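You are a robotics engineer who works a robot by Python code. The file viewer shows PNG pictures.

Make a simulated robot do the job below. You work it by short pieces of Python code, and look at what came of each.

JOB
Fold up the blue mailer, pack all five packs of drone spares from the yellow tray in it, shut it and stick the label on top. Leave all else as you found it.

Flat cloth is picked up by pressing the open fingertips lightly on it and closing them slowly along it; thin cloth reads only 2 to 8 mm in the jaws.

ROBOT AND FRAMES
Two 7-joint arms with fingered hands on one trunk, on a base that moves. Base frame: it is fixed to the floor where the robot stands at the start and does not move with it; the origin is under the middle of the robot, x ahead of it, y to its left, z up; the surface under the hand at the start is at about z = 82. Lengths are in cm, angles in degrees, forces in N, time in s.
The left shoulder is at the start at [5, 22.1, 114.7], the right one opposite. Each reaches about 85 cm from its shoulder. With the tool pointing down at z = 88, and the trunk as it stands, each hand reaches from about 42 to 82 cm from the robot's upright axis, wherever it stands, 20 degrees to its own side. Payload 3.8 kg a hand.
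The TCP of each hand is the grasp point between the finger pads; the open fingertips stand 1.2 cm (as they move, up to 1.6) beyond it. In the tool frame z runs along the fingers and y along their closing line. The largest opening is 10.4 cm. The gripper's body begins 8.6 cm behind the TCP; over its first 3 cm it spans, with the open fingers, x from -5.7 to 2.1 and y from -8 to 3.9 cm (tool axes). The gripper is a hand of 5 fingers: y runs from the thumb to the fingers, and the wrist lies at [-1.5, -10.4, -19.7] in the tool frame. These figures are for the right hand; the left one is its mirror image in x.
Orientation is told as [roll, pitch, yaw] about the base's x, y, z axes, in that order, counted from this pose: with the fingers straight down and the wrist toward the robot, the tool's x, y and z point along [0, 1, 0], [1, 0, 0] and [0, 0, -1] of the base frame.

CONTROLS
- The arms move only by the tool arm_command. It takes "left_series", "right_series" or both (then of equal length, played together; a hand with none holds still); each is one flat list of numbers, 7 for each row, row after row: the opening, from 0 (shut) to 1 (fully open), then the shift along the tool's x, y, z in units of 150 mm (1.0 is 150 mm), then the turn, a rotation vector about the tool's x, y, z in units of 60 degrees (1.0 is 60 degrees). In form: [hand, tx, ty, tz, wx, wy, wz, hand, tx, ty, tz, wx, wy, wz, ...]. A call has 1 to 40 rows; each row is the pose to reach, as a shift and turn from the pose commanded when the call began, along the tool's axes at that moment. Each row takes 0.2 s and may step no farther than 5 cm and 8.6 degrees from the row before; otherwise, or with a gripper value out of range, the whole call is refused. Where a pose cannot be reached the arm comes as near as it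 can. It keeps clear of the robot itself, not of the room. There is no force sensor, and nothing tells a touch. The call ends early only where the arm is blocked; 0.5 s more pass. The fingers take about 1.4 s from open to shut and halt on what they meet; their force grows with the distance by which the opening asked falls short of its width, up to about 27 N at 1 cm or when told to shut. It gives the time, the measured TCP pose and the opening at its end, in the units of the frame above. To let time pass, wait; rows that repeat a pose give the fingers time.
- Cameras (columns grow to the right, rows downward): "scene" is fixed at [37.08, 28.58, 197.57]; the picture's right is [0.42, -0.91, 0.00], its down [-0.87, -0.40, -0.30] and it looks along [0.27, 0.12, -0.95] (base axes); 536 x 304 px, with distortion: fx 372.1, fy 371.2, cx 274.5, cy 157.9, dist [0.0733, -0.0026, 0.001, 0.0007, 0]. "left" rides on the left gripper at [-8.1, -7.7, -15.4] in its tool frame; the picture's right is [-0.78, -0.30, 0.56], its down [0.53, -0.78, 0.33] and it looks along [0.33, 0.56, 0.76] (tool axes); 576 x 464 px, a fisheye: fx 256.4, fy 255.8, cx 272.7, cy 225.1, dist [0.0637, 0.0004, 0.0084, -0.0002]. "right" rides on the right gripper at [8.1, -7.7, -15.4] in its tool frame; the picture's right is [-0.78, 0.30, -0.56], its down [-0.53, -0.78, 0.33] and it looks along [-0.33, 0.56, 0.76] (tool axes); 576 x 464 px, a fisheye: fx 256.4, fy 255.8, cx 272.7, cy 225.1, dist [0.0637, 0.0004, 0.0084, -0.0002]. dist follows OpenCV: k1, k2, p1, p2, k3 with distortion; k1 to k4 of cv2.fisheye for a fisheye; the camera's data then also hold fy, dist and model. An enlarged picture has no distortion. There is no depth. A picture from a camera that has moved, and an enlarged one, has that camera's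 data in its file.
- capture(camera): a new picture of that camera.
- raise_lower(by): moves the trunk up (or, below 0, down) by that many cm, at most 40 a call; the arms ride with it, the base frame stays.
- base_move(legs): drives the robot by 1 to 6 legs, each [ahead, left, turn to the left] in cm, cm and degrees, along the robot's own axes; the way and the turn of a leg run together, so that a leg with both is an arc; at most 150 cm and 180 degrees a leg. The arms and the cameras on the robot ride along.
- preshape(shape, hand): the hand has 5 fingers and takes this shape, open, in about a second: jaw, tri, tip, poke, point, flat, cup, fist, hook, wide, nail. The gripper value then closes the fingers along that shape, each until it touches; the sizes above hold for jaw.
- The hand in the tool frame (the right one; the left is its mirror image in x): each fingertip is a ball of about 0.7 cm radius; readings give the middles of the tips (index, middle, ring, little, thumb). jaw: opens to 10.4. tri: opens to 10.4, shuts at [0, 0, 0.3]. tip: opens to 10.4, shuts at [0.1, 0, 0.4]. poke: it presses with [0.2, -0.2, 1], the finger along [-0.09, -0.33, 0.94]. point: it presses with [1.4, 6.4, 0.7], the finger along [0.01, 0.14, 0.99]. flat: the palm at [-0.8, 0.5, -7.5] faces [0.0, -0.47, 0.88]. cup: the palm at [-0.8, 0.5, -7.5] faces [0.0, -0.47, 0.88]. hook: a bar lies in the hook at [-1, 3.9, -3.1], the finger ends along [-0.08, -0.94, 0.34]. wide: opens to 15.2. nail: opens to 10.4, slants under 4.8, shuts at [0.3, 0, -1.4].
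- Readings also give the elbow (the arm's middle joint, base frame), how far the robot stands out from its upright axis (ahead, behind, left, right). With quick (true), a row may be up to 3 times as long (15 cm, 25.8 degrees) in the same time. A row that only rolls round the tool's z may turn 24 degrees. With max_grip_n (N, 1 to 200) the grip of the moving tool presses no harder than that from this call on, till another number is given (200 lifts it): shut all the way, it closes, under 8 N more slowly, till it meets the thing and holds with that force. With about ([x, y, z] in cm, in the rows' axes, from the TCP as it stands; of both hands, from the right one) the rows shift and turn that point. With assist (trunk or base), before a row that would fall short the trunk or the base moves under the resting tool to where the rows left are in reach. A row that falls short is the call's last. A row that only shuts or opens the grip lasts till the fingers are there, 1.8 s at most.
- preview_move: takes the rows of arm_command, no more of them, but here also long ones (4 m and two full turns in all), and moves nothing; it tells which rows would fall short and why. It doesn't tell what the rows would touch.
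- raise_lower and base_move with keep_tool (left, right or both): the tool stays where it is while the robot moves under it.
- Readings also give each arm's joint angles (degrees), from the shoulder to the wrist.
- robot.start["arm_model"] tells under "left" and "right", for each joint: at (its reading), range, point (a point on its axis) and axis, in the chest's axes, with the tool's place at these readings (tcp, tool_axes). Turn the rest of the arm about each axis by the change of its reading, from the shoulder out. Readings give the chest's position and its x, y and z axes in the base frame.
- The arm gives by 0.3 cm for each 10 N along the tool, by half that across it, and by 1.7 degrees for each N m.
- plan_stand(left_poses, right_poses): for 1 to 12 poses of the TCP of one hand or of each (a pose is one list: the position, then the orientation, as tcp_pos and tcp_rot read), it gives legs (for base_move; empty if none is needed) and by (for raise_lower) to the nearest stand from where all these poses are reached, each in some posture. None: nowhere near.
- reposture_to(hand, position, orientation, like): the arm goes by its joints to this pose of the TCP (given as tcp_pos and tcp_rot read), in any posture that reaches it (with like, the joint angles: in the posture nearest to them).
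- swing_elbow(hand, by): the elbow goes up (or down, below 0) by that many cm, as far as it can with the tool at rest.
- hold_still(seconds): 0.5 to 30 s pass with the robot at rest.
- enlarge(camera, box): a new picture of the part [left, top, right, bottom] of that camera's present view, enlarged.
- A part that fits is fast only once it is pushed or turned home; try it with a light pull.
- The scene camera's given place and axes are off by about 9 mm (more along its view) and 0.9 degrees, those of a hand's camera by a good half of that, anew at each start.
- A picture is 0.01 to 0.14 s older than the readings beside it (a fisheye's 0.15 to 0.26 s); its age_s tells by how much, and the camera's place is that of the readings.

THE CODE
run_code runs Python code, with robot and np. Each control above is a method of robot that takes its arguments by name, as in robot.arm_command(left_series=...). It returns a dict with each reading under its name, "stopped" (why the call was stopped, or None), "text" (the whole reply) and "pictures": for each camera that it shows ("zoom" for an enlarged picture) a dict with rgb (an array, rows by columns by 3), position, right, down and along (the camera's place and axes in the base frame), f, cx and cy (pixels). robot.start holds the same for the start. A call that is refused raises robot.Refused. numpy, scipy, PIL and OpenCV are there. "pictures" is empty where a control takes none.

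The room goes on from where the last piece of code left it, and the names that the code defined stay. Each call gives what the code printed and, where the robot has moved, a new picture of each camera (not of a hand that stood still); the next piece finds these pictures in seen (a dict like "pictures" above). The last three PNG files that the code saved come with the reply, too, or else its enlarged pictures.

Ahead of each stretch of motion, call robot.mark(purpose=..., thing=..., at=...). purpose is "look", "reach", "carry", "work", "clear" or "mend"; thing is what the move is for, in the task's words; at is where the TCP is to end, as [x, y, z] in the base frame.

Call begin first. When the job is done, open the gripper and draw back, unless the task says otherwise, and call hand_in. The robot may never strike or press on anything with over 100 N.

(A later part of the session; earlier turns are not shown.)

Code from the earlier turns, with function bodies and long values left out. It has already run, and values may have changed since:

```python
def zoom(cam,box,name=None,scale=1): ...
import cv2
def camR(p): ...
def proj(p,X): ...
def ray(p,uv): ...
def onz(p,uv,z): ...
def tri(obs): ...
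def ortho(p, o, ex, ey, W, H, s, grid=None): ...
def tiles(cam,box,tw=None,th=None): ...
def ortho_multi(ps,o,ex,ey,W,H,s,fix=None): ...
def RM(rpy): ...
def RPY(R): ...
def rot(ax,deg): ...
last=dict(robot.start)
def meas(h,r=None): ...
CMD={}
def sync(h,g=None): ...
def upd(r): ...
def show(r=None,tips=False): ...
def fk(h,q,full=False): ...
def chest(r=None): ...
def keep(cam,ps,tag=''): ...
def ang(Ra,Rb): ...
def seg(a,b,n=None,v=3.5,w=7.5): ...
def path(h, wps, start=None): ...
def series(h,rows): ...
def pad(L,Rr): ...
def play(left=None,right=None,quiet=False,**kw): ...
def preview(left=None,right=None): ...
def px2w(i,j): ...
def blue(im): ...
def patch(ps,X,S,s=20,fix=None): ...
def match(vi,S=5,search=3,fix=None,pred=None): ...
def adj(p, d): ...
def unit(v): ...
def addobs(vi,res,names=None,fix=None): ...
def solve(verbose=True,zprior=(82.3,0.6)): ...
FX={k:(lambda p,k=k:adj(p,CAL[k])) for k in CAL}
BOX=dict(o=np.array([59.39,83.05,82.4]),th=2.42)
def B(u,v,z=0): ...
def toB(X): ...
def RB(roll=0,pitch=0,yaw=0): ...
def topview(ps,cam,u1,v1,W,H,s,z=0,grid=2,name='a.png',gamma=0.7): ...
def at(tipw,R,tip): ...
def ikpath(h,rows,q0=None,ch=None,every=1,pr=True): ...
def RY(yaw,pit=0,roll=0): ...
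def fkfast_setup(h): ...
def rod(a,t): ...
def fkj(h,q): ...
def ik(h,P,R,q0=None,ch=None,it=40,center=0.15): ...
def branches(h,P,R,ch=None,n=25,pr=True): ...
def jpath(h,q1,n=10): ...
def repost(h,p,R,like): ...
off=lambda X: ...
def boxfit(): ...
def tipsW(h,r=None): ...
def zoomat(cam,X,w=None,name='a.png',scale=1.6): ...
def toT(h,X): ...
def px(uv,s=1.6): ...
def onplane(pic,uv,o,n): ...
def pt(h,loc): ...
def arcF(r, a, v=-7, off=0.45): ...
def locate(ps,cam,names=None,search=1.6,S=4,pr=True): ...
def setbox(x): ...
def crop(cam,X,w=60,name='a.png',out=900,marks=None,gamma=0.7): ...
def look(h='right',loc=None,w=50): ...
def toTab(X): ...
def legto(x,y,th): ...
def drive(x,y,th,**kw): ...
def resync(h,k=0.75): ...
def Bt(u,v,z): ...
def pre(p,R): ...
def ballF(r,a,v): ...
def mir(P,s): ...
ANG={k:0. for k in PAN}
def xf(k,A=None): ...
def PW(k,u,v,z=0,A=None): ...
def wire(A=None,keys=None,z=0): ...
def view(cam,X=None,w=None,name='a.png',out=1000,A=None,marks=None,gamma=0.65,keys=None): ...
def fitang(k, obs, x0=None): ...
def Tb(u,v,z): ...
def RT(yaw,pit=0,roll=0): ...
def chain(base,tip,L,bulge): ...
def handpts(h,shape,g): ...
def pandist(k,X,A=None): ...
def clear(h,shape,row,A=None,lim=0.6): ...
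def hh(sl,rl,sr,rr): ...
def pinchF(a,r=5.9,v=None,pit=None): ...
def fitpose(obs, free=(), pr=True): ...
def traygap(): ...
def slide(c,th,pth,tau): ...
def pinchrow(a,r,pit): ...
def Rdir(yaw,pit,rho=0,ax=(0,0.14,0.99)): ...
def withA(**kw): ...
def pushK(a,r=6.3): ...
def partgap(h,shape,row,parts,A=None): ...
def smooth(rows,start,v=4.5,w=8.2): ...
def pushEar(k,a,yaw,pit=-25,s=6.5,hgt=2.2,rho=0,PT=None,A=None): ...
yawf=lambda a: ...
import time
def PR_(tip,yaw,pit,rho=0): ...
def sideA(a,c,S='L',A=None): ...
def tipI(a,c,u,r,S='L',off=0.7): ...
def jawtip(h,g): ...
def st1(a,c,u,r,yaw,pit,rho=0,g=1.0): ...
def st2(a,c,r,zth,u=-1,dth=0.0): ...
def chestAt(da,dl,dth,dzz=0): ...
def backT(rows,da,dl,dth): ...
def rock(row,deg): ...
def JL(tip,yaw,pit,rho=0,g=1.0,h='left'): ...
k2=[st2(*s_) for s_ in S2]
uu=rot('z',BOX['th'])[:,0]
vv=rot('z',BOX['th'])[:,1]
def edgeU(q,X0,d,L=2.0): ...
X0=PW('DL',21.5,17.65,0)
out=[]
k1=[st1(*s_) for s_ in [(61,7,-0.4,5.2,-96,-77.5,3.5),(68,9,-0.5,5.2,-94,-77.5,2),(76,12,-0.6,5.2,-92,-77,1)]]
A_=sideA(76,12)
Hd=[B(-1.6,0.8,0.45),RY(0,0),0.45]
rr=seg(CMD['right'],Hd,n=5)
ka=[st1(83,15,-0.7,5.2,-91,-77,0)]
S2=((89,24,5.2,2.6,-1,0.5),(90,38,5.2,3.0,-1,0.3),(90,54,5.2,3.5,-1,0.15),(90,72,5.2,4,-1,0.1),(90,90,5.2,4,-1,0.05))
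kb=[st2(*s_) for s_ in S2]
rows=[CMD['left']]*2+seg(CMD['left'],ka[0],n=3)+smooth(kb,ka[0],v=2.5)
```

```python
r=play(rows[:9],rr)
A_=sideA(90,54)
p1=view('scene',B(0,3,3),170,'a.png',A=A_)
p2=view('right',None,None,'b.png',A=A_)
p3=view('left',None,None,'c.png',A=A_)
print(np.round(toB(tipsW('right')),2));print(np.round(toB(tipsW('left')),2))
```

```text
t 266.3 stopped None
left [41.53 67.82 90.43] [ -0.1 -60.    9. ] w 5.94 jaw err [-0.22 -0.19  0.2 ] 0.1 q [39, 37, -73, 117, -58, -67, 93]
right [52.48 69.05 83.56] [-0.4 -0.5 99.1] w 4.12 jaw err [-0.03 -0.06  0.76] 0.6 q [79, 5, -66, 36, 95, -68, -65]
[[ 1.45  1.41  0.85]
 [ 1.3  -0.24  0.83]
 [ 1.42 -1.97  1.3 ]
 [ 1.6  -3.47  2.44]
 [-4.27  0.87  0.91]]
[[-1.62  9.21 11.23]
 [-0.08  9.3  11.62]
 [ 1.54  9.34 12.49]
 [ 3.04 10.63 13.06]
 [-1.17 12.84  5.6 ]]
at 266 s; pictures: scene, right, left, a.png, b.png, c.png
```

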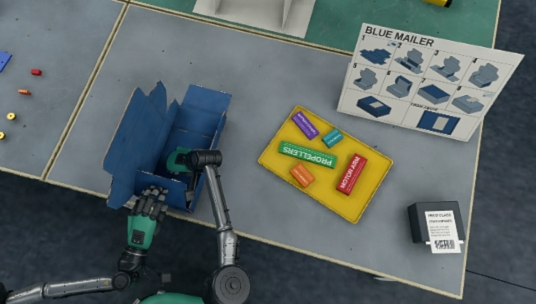

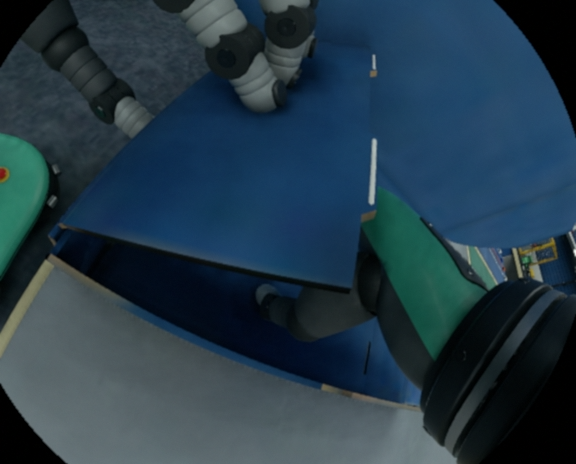

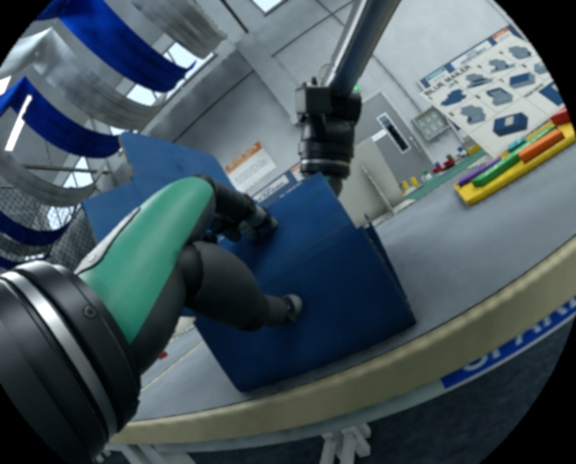

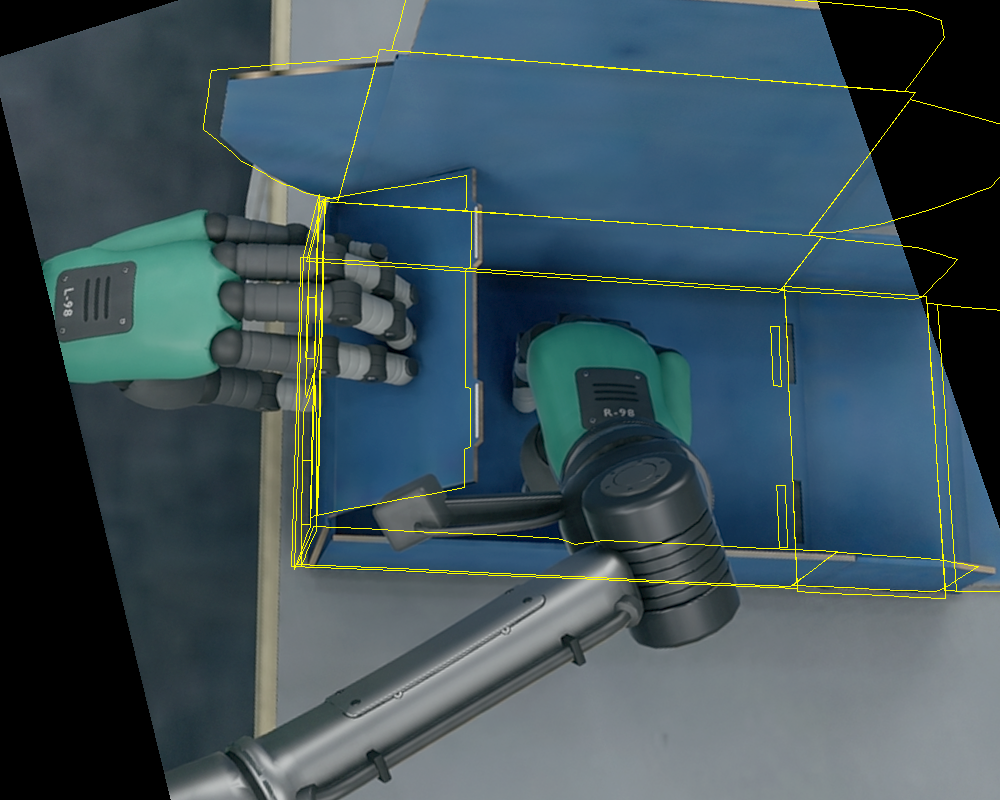

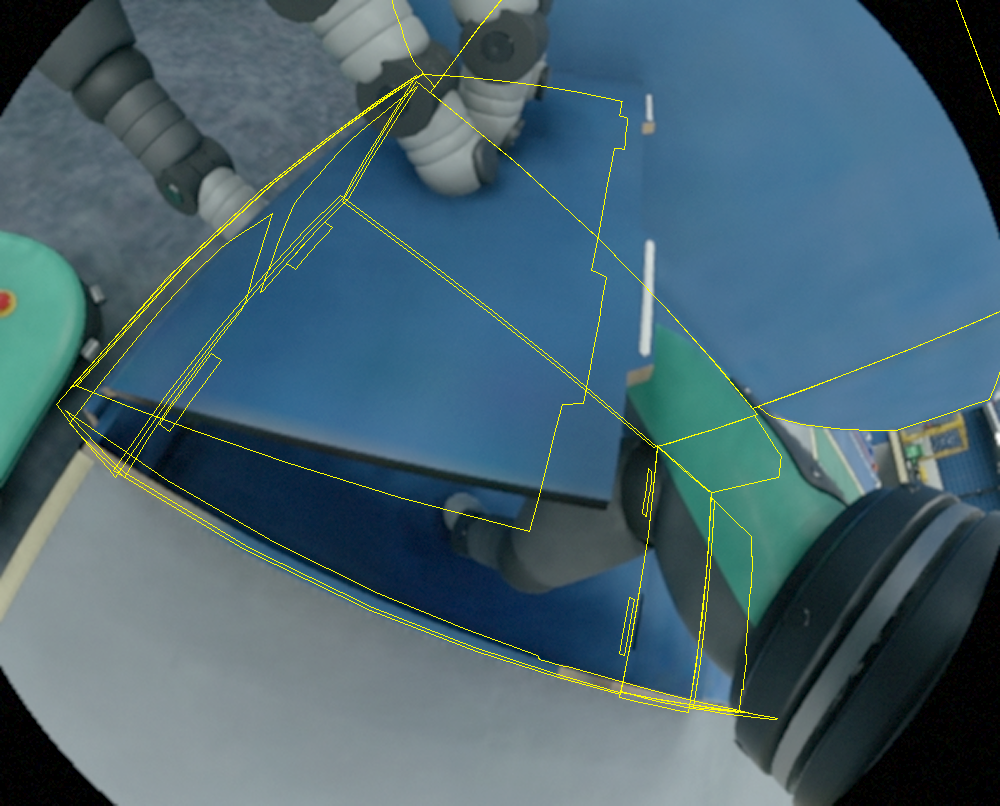

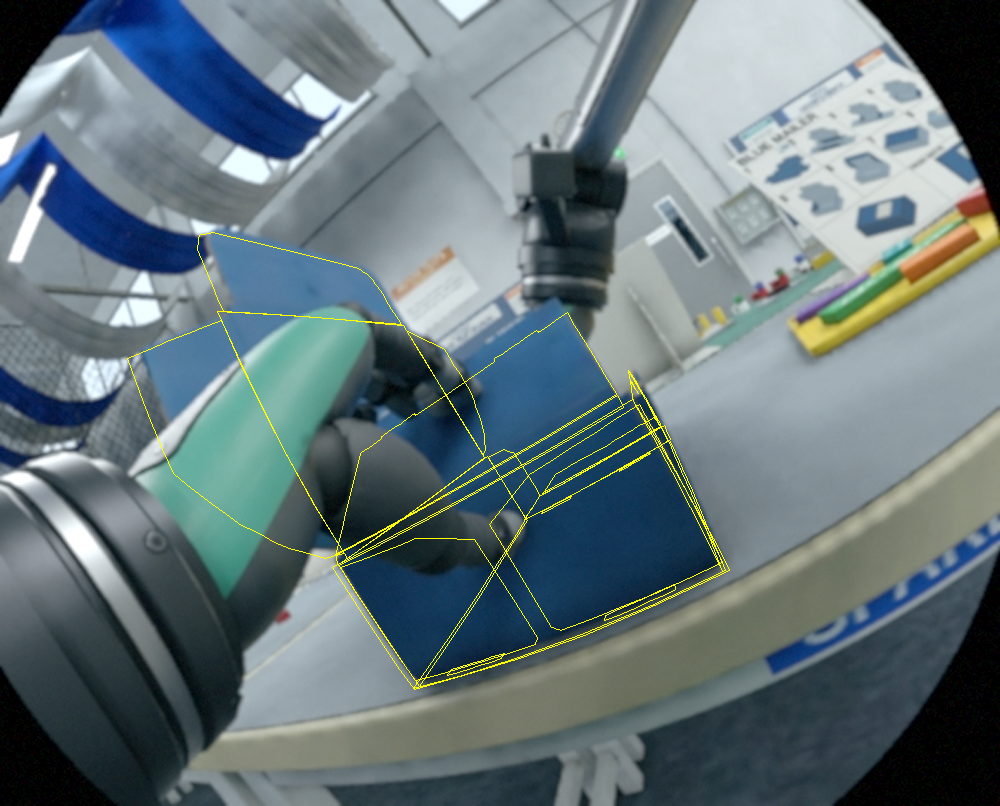

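```python
print(last['left_fingertips'],last['left_grip_width'],CMD['left'][2])
obs=[(p1,(791,324),'base',(6,-12.17,0)),(p1,(793,384),'base',(2.7,-12.17,0)),(p1,(798,481),'base',(-2.7,-12.17,0)),(p1,(800,543),'base',(-6,-12.17,0)),(p1,(397,55),'lid',(31.95,11.75,0)),(p1,(335,537),'F',(-15.9,12.5,-.14)),(p1,(854,559),'F',(-15.9,-12.5,-.14)),
(p1,(475,482),'IL',(-7.58,28.85,-.14)),(p1,(474,168),'IL',(7.58,28.85,-.14)),(p1,(329,516),'IL',(-7.88,21.25,-.28)),(p1,(310,565),'SL',(-8.3,12.8,-.28)),
(p2,(609,503),'IL',(-7.58,28.85,-.14)),(p2,(104,388),'IL',(-7.88,21.25,-.28)),(p3,(556,297),'IL',(-7.58,28.85,-.28)),(p3,(721,562),'SL',(-8.3,12.8,-.28)),(p3,(417,679),'SL',(8.3,12.8,-.28))]
ANG.update(SL=90,PL=25,IL=25)
fitpose(obs,free=('SL','IL','K','F'))
print(np.round(toB(tipsW('right')),2));print(np.round(toB(tipsW('left')),2))
r_=upd(robot.capture(camera='left')); print(last['left_fingertips'],last['left_grip_width'])
p3=view('left',B(0,11,9),170,'c.png',keys=[])
p2=view('right',B(0,10,11),170,'b.png',keys=[])
```

```text
[[-0.47, 4.05, 0.71], [1.07, 4.34, 0.43], [2.69, 5.07, -0.04], [4.19, 4.92, -1.45], [-0.02, -2.65, 0.38]] 5.94 0.8247779271789138
fit [ 0.22 -0.91  0.13 89.55 21.5  91.23 84.63] res [ 0. -1.  1. -1.  0.  1.  1.  1.  4.  0. -1. -1.  2.  1. -5. -5. -4. -4.  2. -6. -2.  2. -6.  3.  6.  5. -3.  2.  2.  3. -0.  4.] tab [ 15.35 -12.07   0.27] 89.58171796475543
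[[ 1.24  2.32  0.85]
 [ 1.08  0.67  0.83]
 [ 1.2  -1.06  1.3 ]
 [ 1.37 -2.56  2.44]
 [-4.48  1.79  0.91]]
[[-1.82 10.12 11.23]
 [-0.27 10.21 11.62]
 [ 1.35 10.25 12.49]
 [ 2.85 11.54 13.06]
 [-1.36 13.75  5.6 ]]
[[-0.47, 4.05, 0.71], [1.07, 4.34, 0.43], [2.69, 5.07, -0.04], [4.19, 4.92, -1.45], [-0.02, -2.65, 0.38]] 5.94
at 266 s; pictures: c.png, b.png
```

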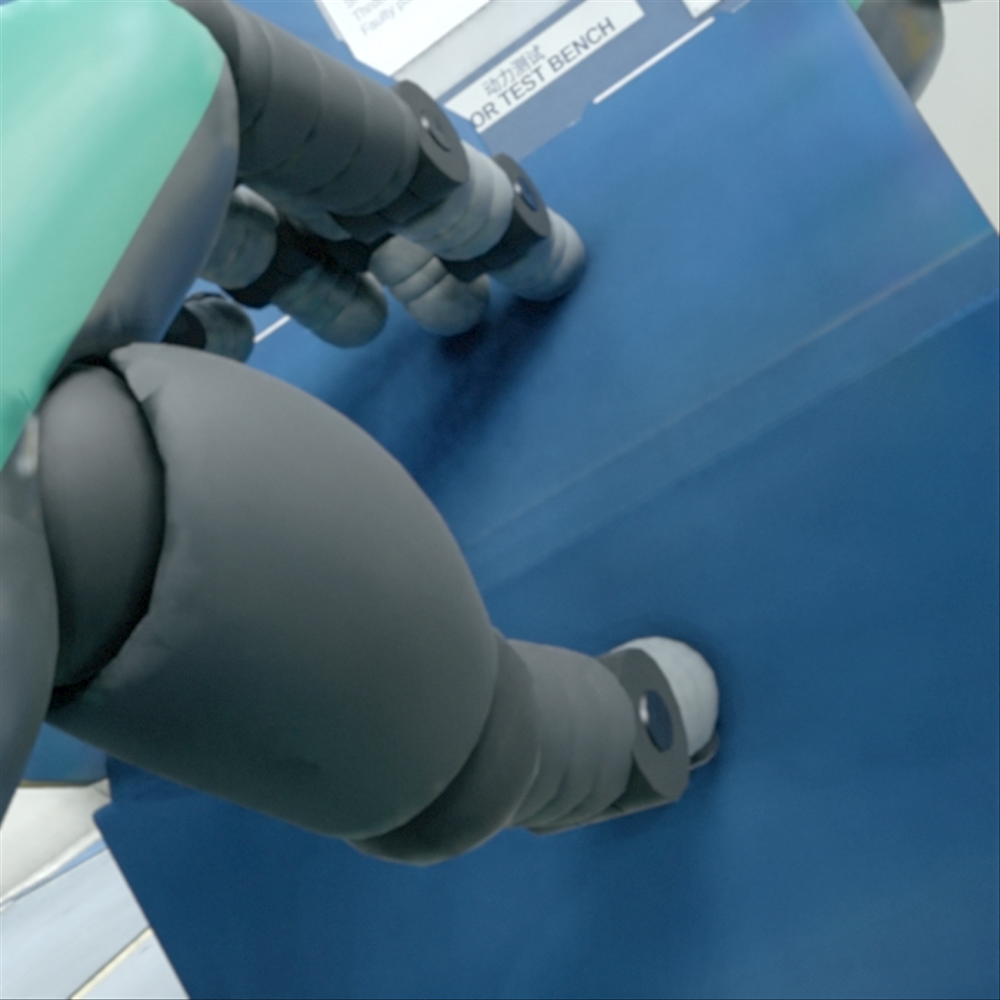

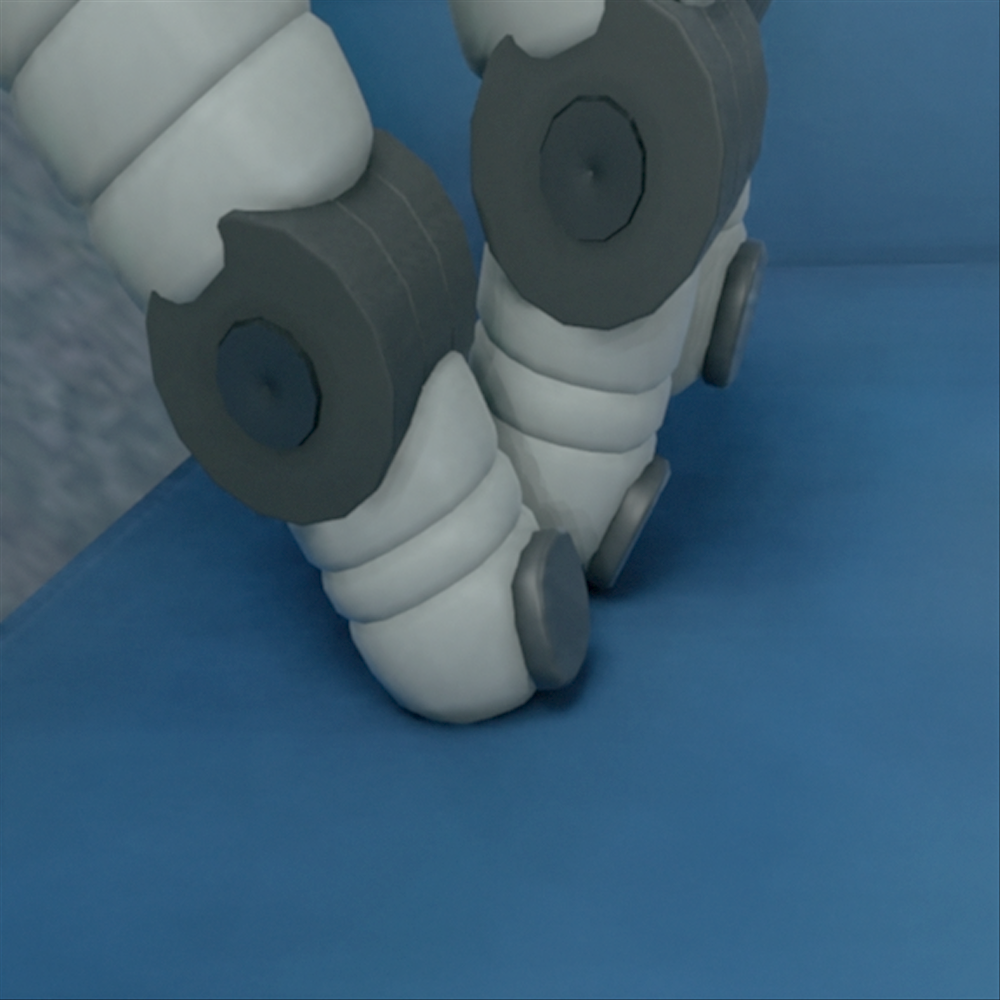

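```python
for px_,z in (((520,455),10),((520,455),8),((513,400),3),((513,370),5),((527,365),10)):
    print(px_,z,np.round(toB(onz(p1,px_,82.35+z)),2))
Hm=list(meas('right'))+[0.42]; S_,N_=handpts('right','jaw',0.42); X=Hm[0]+S_[:,:3]@Hm[1].T
for c in (60,70,80,90,100,110):
    d=pandist('IL',X,sideA(90,c))-S_[:,3]; print(c,round(d.min(),2),N_[d.argmin()],np.round(toB(PW('IL',-4,29.12,-.14,sideA(90,c))),1))
print(ik('right',CMD['right'][0]-1.5*vv,CMD['right'][1]))
print(np.round(toB(meas('left')[0]),2),np.round(toB(CMD['left'][0]),2))
```

```text
(520, 455) 10 [[-5.29  4.22 10.  ]]
(520, 455) 8 [[-4.64  3.85  8.  ]]
(513, 400) 3 [[-0.17  3.26  3.  ]]
(513, 370) 5 [[0.68 3.62 5.  ]]
(527, 365) 10 [[-0.86  3.86 10.  ]]
60 1.58 th1 [-4.   5.7 12.2]
70 0.69 th1 [-4.   5.  10.9]
80 0.51 th1 [-4.   4.7  9.5]
90 0.62 th1 [-4.   4.5  8.1]
100 1.01 th1 [-4.   4.6  6.7]
110 1.51 idx1 [-4.   4.9  5.3]
(array([ 85.22,  -9.96, -57.44,   4.  ,  91.61, -70.25, -81.07]), np.float64(0.49219578922013235))
[-1.34 12.76  8.08] [-1.19 12.51  7.88]
at 266 s; pictures: none, as the robot has not moved
```

```python
AE=withA(eFL=90,eKL=90)
axu=rot('z',BOX['th'])[:,0]
thW=tipsW('left')[4]; c0=list(CMD['left']); off_=meas('left')[0]-c0[0]
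def rollL(deg,dz=0,dv=0,g=None):
    Rk=rot(axu,-deg); return [thW+Rk@(c0[0]+0.5*off_-thW)+[0,0,dz]+dv*vv,Rk@c0[1],c0[2] if g is None else g]
print(RPY(rollL(10)[1]),RPY(rollL(-10)[1]))
sg_=1 if RPY(rollL(10)[1])[1]>-60 else -1
rows=[rollL(sg_*d,-0.5*d/40) for d in np.linspace(0,40,8)[1:]]
fT=np.array(last['left_fingertips'])
for r_ in rows: print(np.round(RPY(r_[1])),np.round(toB(r_[0]+fT[[0,1,4]]@r_[1].T),1).tolist())
print(hh('jaw',rows[-1][:2]+[0.65],'jaw',Hm))
r=preview(rows)
if 'every row' in r['text']:
    r=play(rows,max_grip_n=4)
    A_=sideA(90,108)
    p1=view('scene',B(0,3,3),170,'a.png',A=A_)
    p2=view('right',None,None,'b.png',A=A_)
    p3=view('left',None,None,'c.png',A=A_)
    print(last['left_fingertips']);print(np.round(toB(tipsW('left')),2))
```

```text
[  0.07 -69.94   8.95] [ -0.04 -49.94   9.04]
[ -0. -54.   9.] [[-1.7, 9.5, 10.7], [-0.2, 9.5, 11.1], [-1.3, 13.6, 5.4]]
[ -0. -49.   9.] [[-1.7, 9.0, 10.1], [-0.2, 9.0, 10.5], [-1.3, 13.7, 5.3]]
[ -0. -43.   9.] [[-1.7, 8.5, 9.6], [-0.2, 8.5, 10.0], [-1.3, 13.7, 5.3]]
[ -0. -37.   9.] [[-1.7, 8.1, 8.9], [-0.2, 8.1, 9.3], [-1.3, 13.7, 5.2]]
[ -0. -31.   9.] [[-1.7, 7.8, 8.3], [-0.2, 7.7, 8.7], [-1.3, 13.7, 5.1]]
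[ -0. -26.   9.] [[-1.7, 7.5, 7.6], [-0.2, 7.4, 8.0], [-1.3, 13.7, 5.0]]
[ -0. -20.   9.] [[-1.7, 7.3, 6.9], [-0.2, 7.1, 7.3], [-1.3, 13.7, 4.9]]
2.4 mid2/palm
every row is in reach
left fingertips at the last pose, as now bent (base frame): [[47.0, 68.3, 89.4], [46.9, 69.9, 89.7], [47.2, 71.6, 90.3], [46.3, 73.0, 91.6], [40.5, 67.8, 87.3]]
t 268.2 stopped None
left [42.94 68.24 88.67] [ -0.1 -20.    9.1] w 8.76 jaw err [0.05 0.13 0.12] 0.1 q [51, 31, -62, 117, 3, -78, 63]
right [52.45 69.26 83.6 ] [-0.3  0.  99.1] w 4.85 jaw err [-0.06  0.15  0.8 ] 0.3 q [79, 5, -66, 36, 95, -68, -65]
[[-0.69, 5.02, 0.41], [1.19, 5.01, 0.52], [2.66, 5.0, 0.02], [4.18, 4.65, -1.49], [-0.05, -5.07, 0.3]]
[[-1.84  6.44  7.65]
 [ 0.04  6.41  7.54]
 [ 1.51  6.59  8.01]
 [ 3.03  7.43  9.31]
 [-1.19 15.96  4.31]]
at 268 s; pictures: scene, right, left, a.png, b.png, c.png
```

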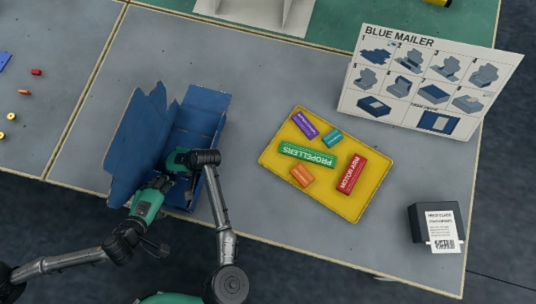

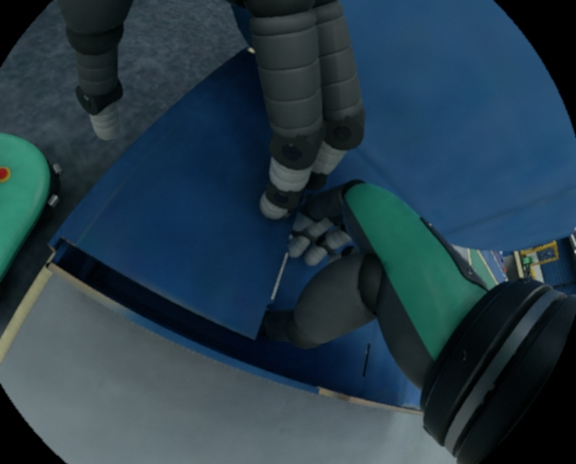

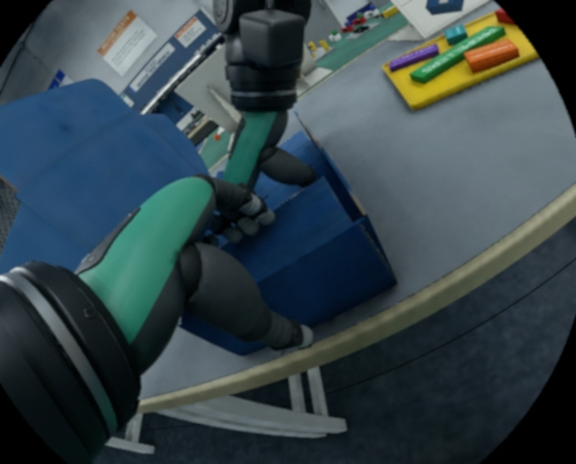

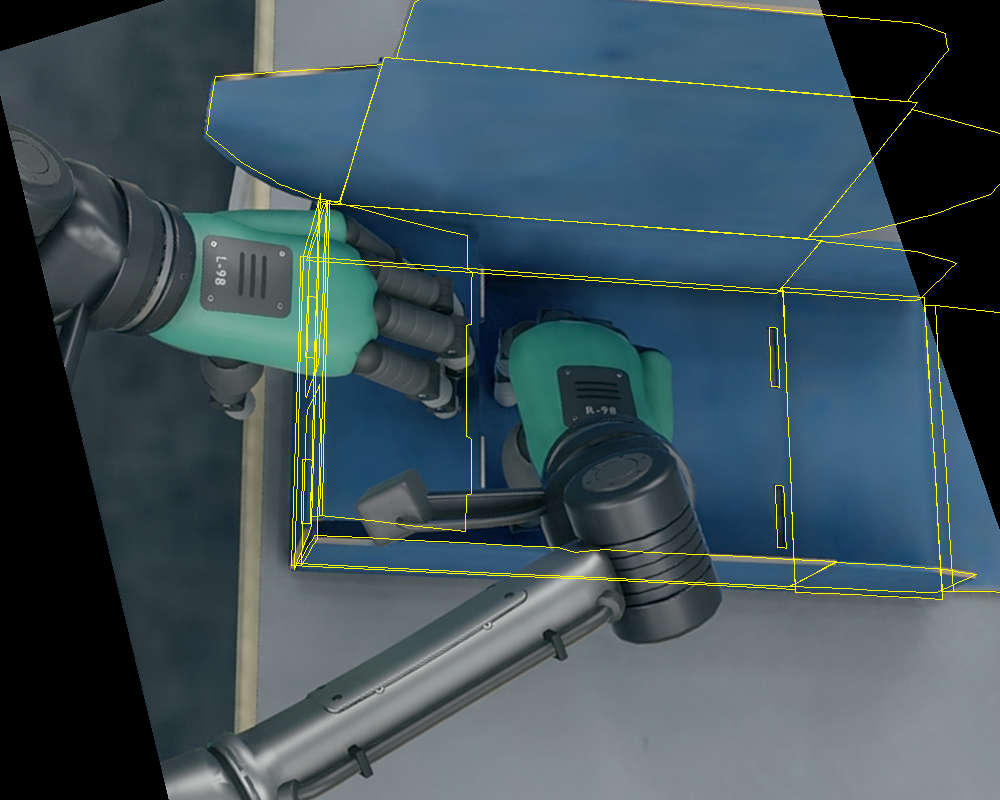

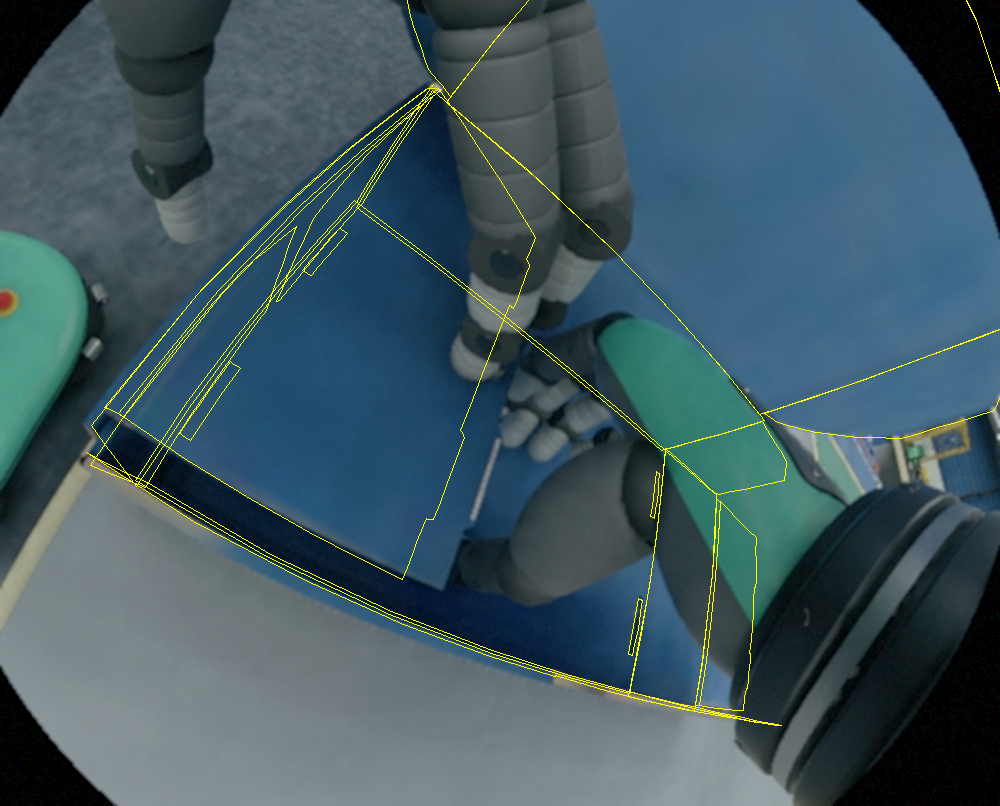

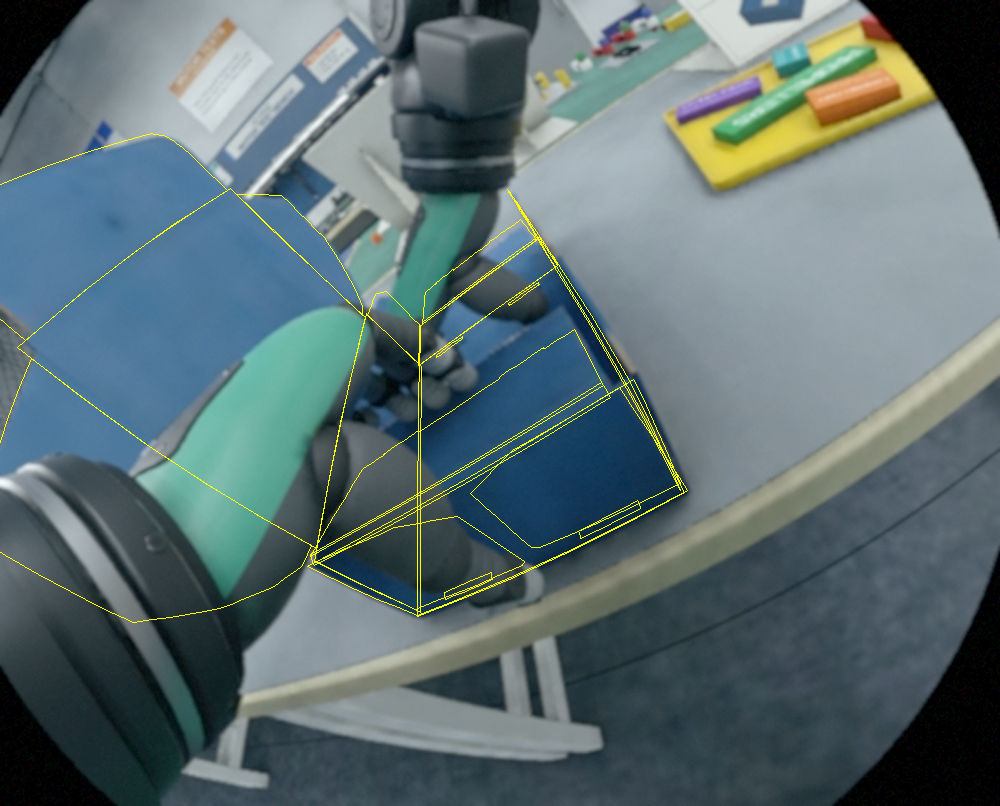

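```python
S3=((90,112,5.7,4.1,-1.2,1.2),(90,124,5.6,3.9,-1.2,0.5),(90,138,5.5,3.6,-1.2,0.1),(90,152,5.4,3.2,-1.2,0.05),(90,163,5.3,2.9,-1.2,0.0))
kc=[st2(*s_) for s_ in S3]
for s_,r_ in zip(S3,kc): print(np.round(toB(r_[0]),1),np.round(RPY(r_[1])[1]),round(r_[2],2),clear('left','jaw',r_,sideA(*s_[:2]),0.2))
rows=smooth(kc,CMD['left'],v=1.5); print(len(rows))
r=play(rows+[rows[-1]],max_grip_n=8)
A_=sideA(90,163)
p1=view('scene',B(0,3,3),170,'a.png',A=A_)
p2=view('right',None,None,'b.png',A=A_)
p3=view('left',None,None,'c.png',A=A_)
print(last['left_fingertips']);print(np.round(toB(tipsW('left')),2))
```

```text
[-1.2 10.9  5.7] -18.0 0.69 IL:idxT 0.0 IL:midT -0.0
[-1.2 10.7  5. ] -14.0 0.56 IL:idxT 0.0 IL:midT 0.0
[-1.2 10.9  4.3] -9.0 0.43 SL:thT 0.1 IL:idxT -0.0 IL:midT 0.0
[-1.2 11.3  3.6] -5.0 0.32 SL:thT 0.1 IL:idxT -0.0 IL:midT 0.0
[-1.2 11.7  3.2] -3.0 0.22 SL:thT 0.0 IL:idxT -0.0 IL:midT 0.0 IL:ringT 0.2
5
t 269.9 stopped None
left [42.57 68.28 85.6 ] [ 0.1 -2.9  9.1] w 5.98 jaw err [0.03 0.16 0.03] 0.2 q [54, 27, -58, 107, 21, -84, 55]
right [52.56 69.01 83.49] [-0.2 -0.1 99. ] w 4.59 jaw err [ 0.05 -0.1   0.69] 0.2 q [79, 5, -66, 36, 95, -68, -65]
[[-0.63, 4.67, 0.39], [1.11, 4.7, 0.41], [2.71, 4.19, -0.08], [4.21, 4.36, -1.29], [-0.02, -2.17, 0.29]]
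[[-1.68  6.98  3.1 ]
 [ 0.06  6.94  3.08]
 [ 1.66  7.48  3.55]
 [ 3.16  7.37  4.77]
 [-1.07 13.81  2.85]]
at 270 s; pictures: scene, left, a.png, b.png, c.png
```

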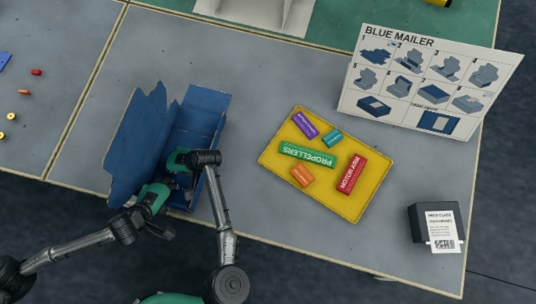

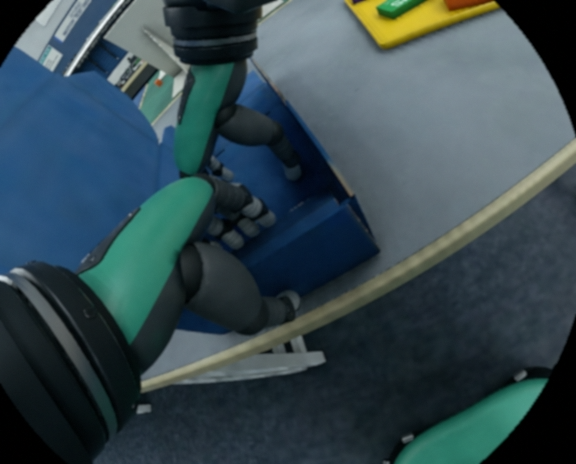

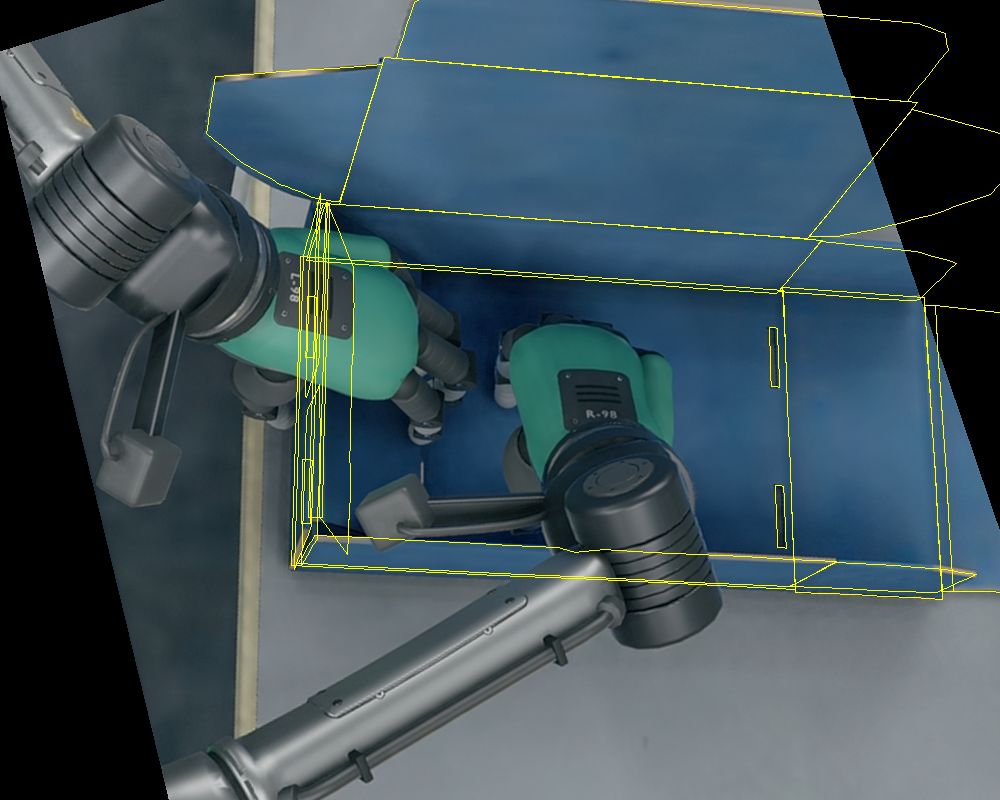

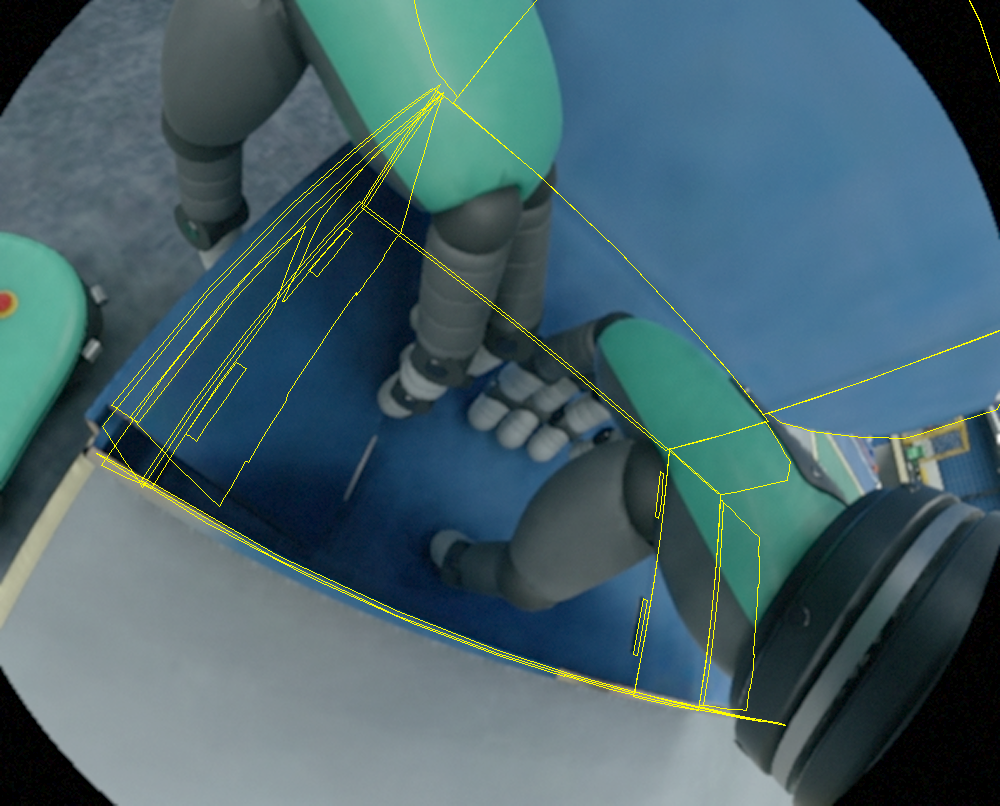

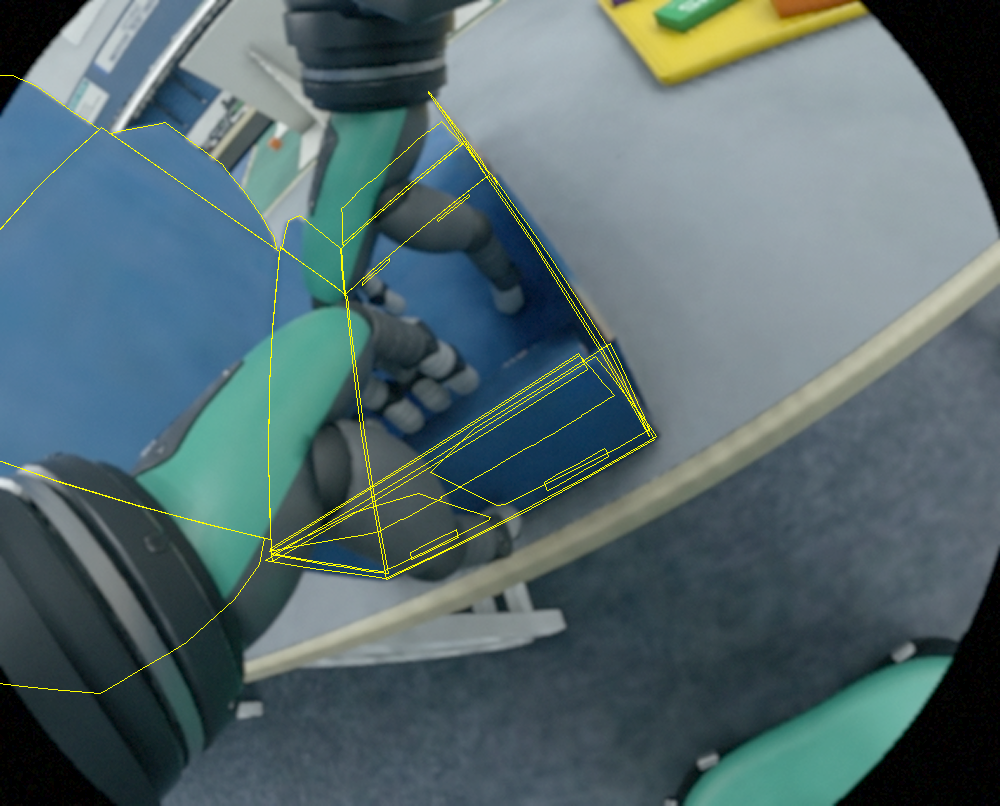

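```python
r_=upd(robot.capture(camera='left')); print(last['t'],last['left_fingertips'])
c=CMD['left']; kd=[[c[0]+[0,0,0.15],c[1],0.0]]
r=play(kd*2,max_grip_n=16)
A_=sideA(90,175)
p1=view('scene',B(0,3,3),170,'a.png',A=A_)
p2=view('right',None,None,'b.png',A=A_)
print(last['left_fingertips']);print(np.round(toB(tipsW('left')),2))
```

```text
269.9 [[-0.63, 4.67, 0.39], [1.11, 4.7, 0.41], [2.71, 4.19, -0.08], [4.21, 4.36, -1.29], [-0.02, -2.17, 0.29]]
t 270.8 stopped None
left [42.52 68.17 85.67] [ 0.1 -2.9  9.1] w 5.74 jaw err [-0.02  0.05 -0.05] 0.2 q [54, 27, -58, 107, 21, -85, 55]
right [52.59 69.01 83.45] [-0.2 -0.2 98.9] w 4.75 jaw err [ 0.08 -0.1   0.65] 0.3 q [79, 5, -66, 36, 95, -68, -65]
[[-0.61, 4.38, 0.44], [1.12, 4.49, 0.41], [2.71, 4.19, -0.08], [4.2, 4.33, -1.35], [-0.01, -2.12, 0.25]]
[[-1.76  7.33  3.1 ]
 [-0.03  7.22  3.14]
 [ 1.56  7.54  3.62]
 [ 3.04  7.47  4.9 ]
 [-1.16 13.83  2.96]]
at 271 s; pictures: scene, a.png, b.png
```

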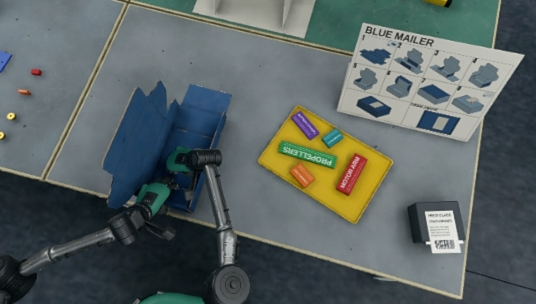

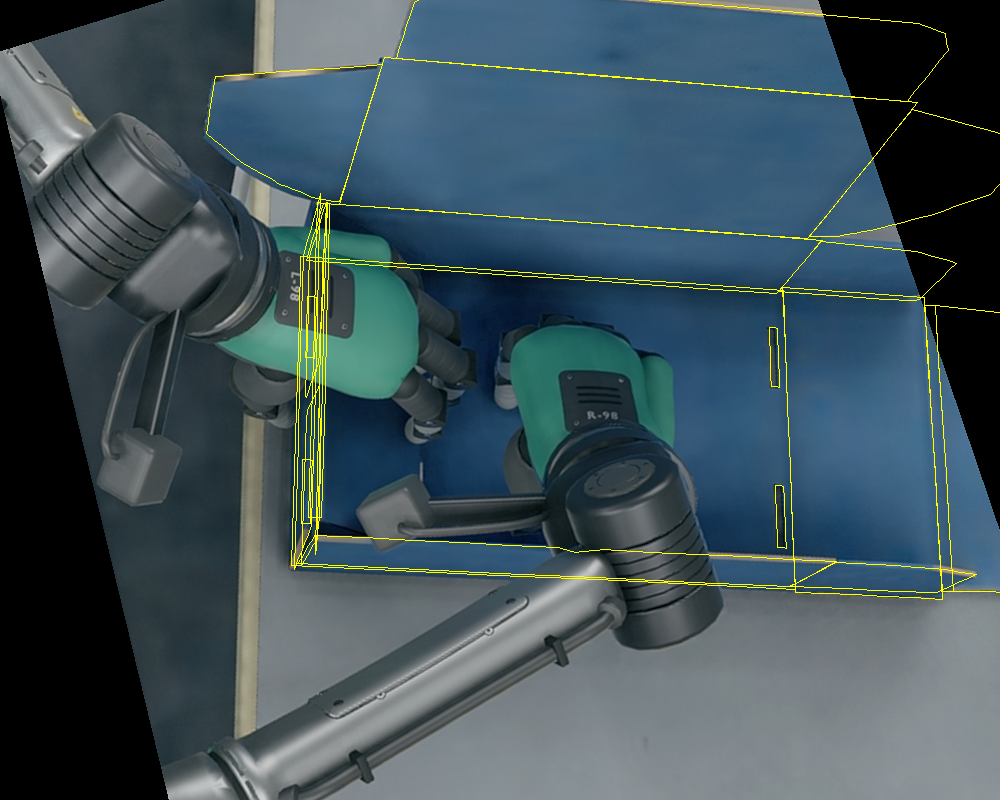

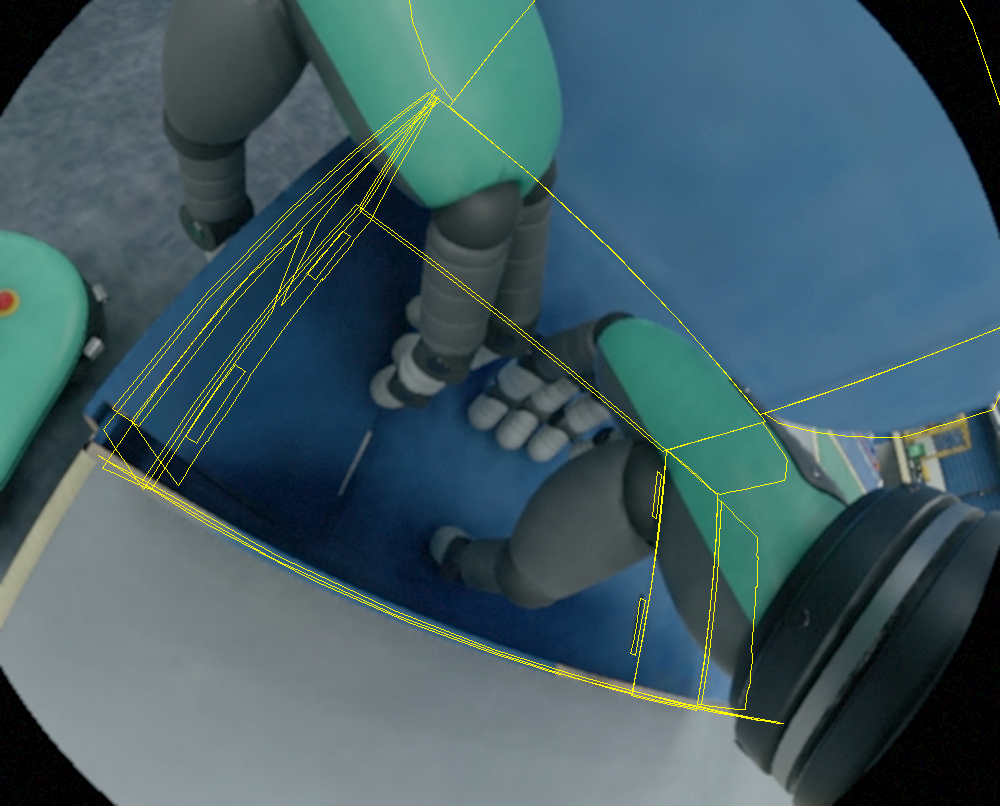

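```python
p2=view('right',B(-7,11.5,6.5),100,'a.png',keys=[],gamma=0.4)
p3=view('left',B(-7,11.5,6.5),100,'b.png',keys=[],gamma=0.4)
p1=view('scene',B(-2,10,4),90,'c.png',keys=[],gamma=0.4)
r_=upd(robot.capture(camera='left')); print(last['t'],last['left_fingertips'])
```

```text
270.8 [[-0.61, 4.38, 0.44], [1.12, 4.49, 0.41], [2.71, 4.19, -0.08], [4.2, 4.33, -1.35], [-0.01, -2.12, 0.25]]
at 271 s; pictures: a.png, b.png, c.png
```

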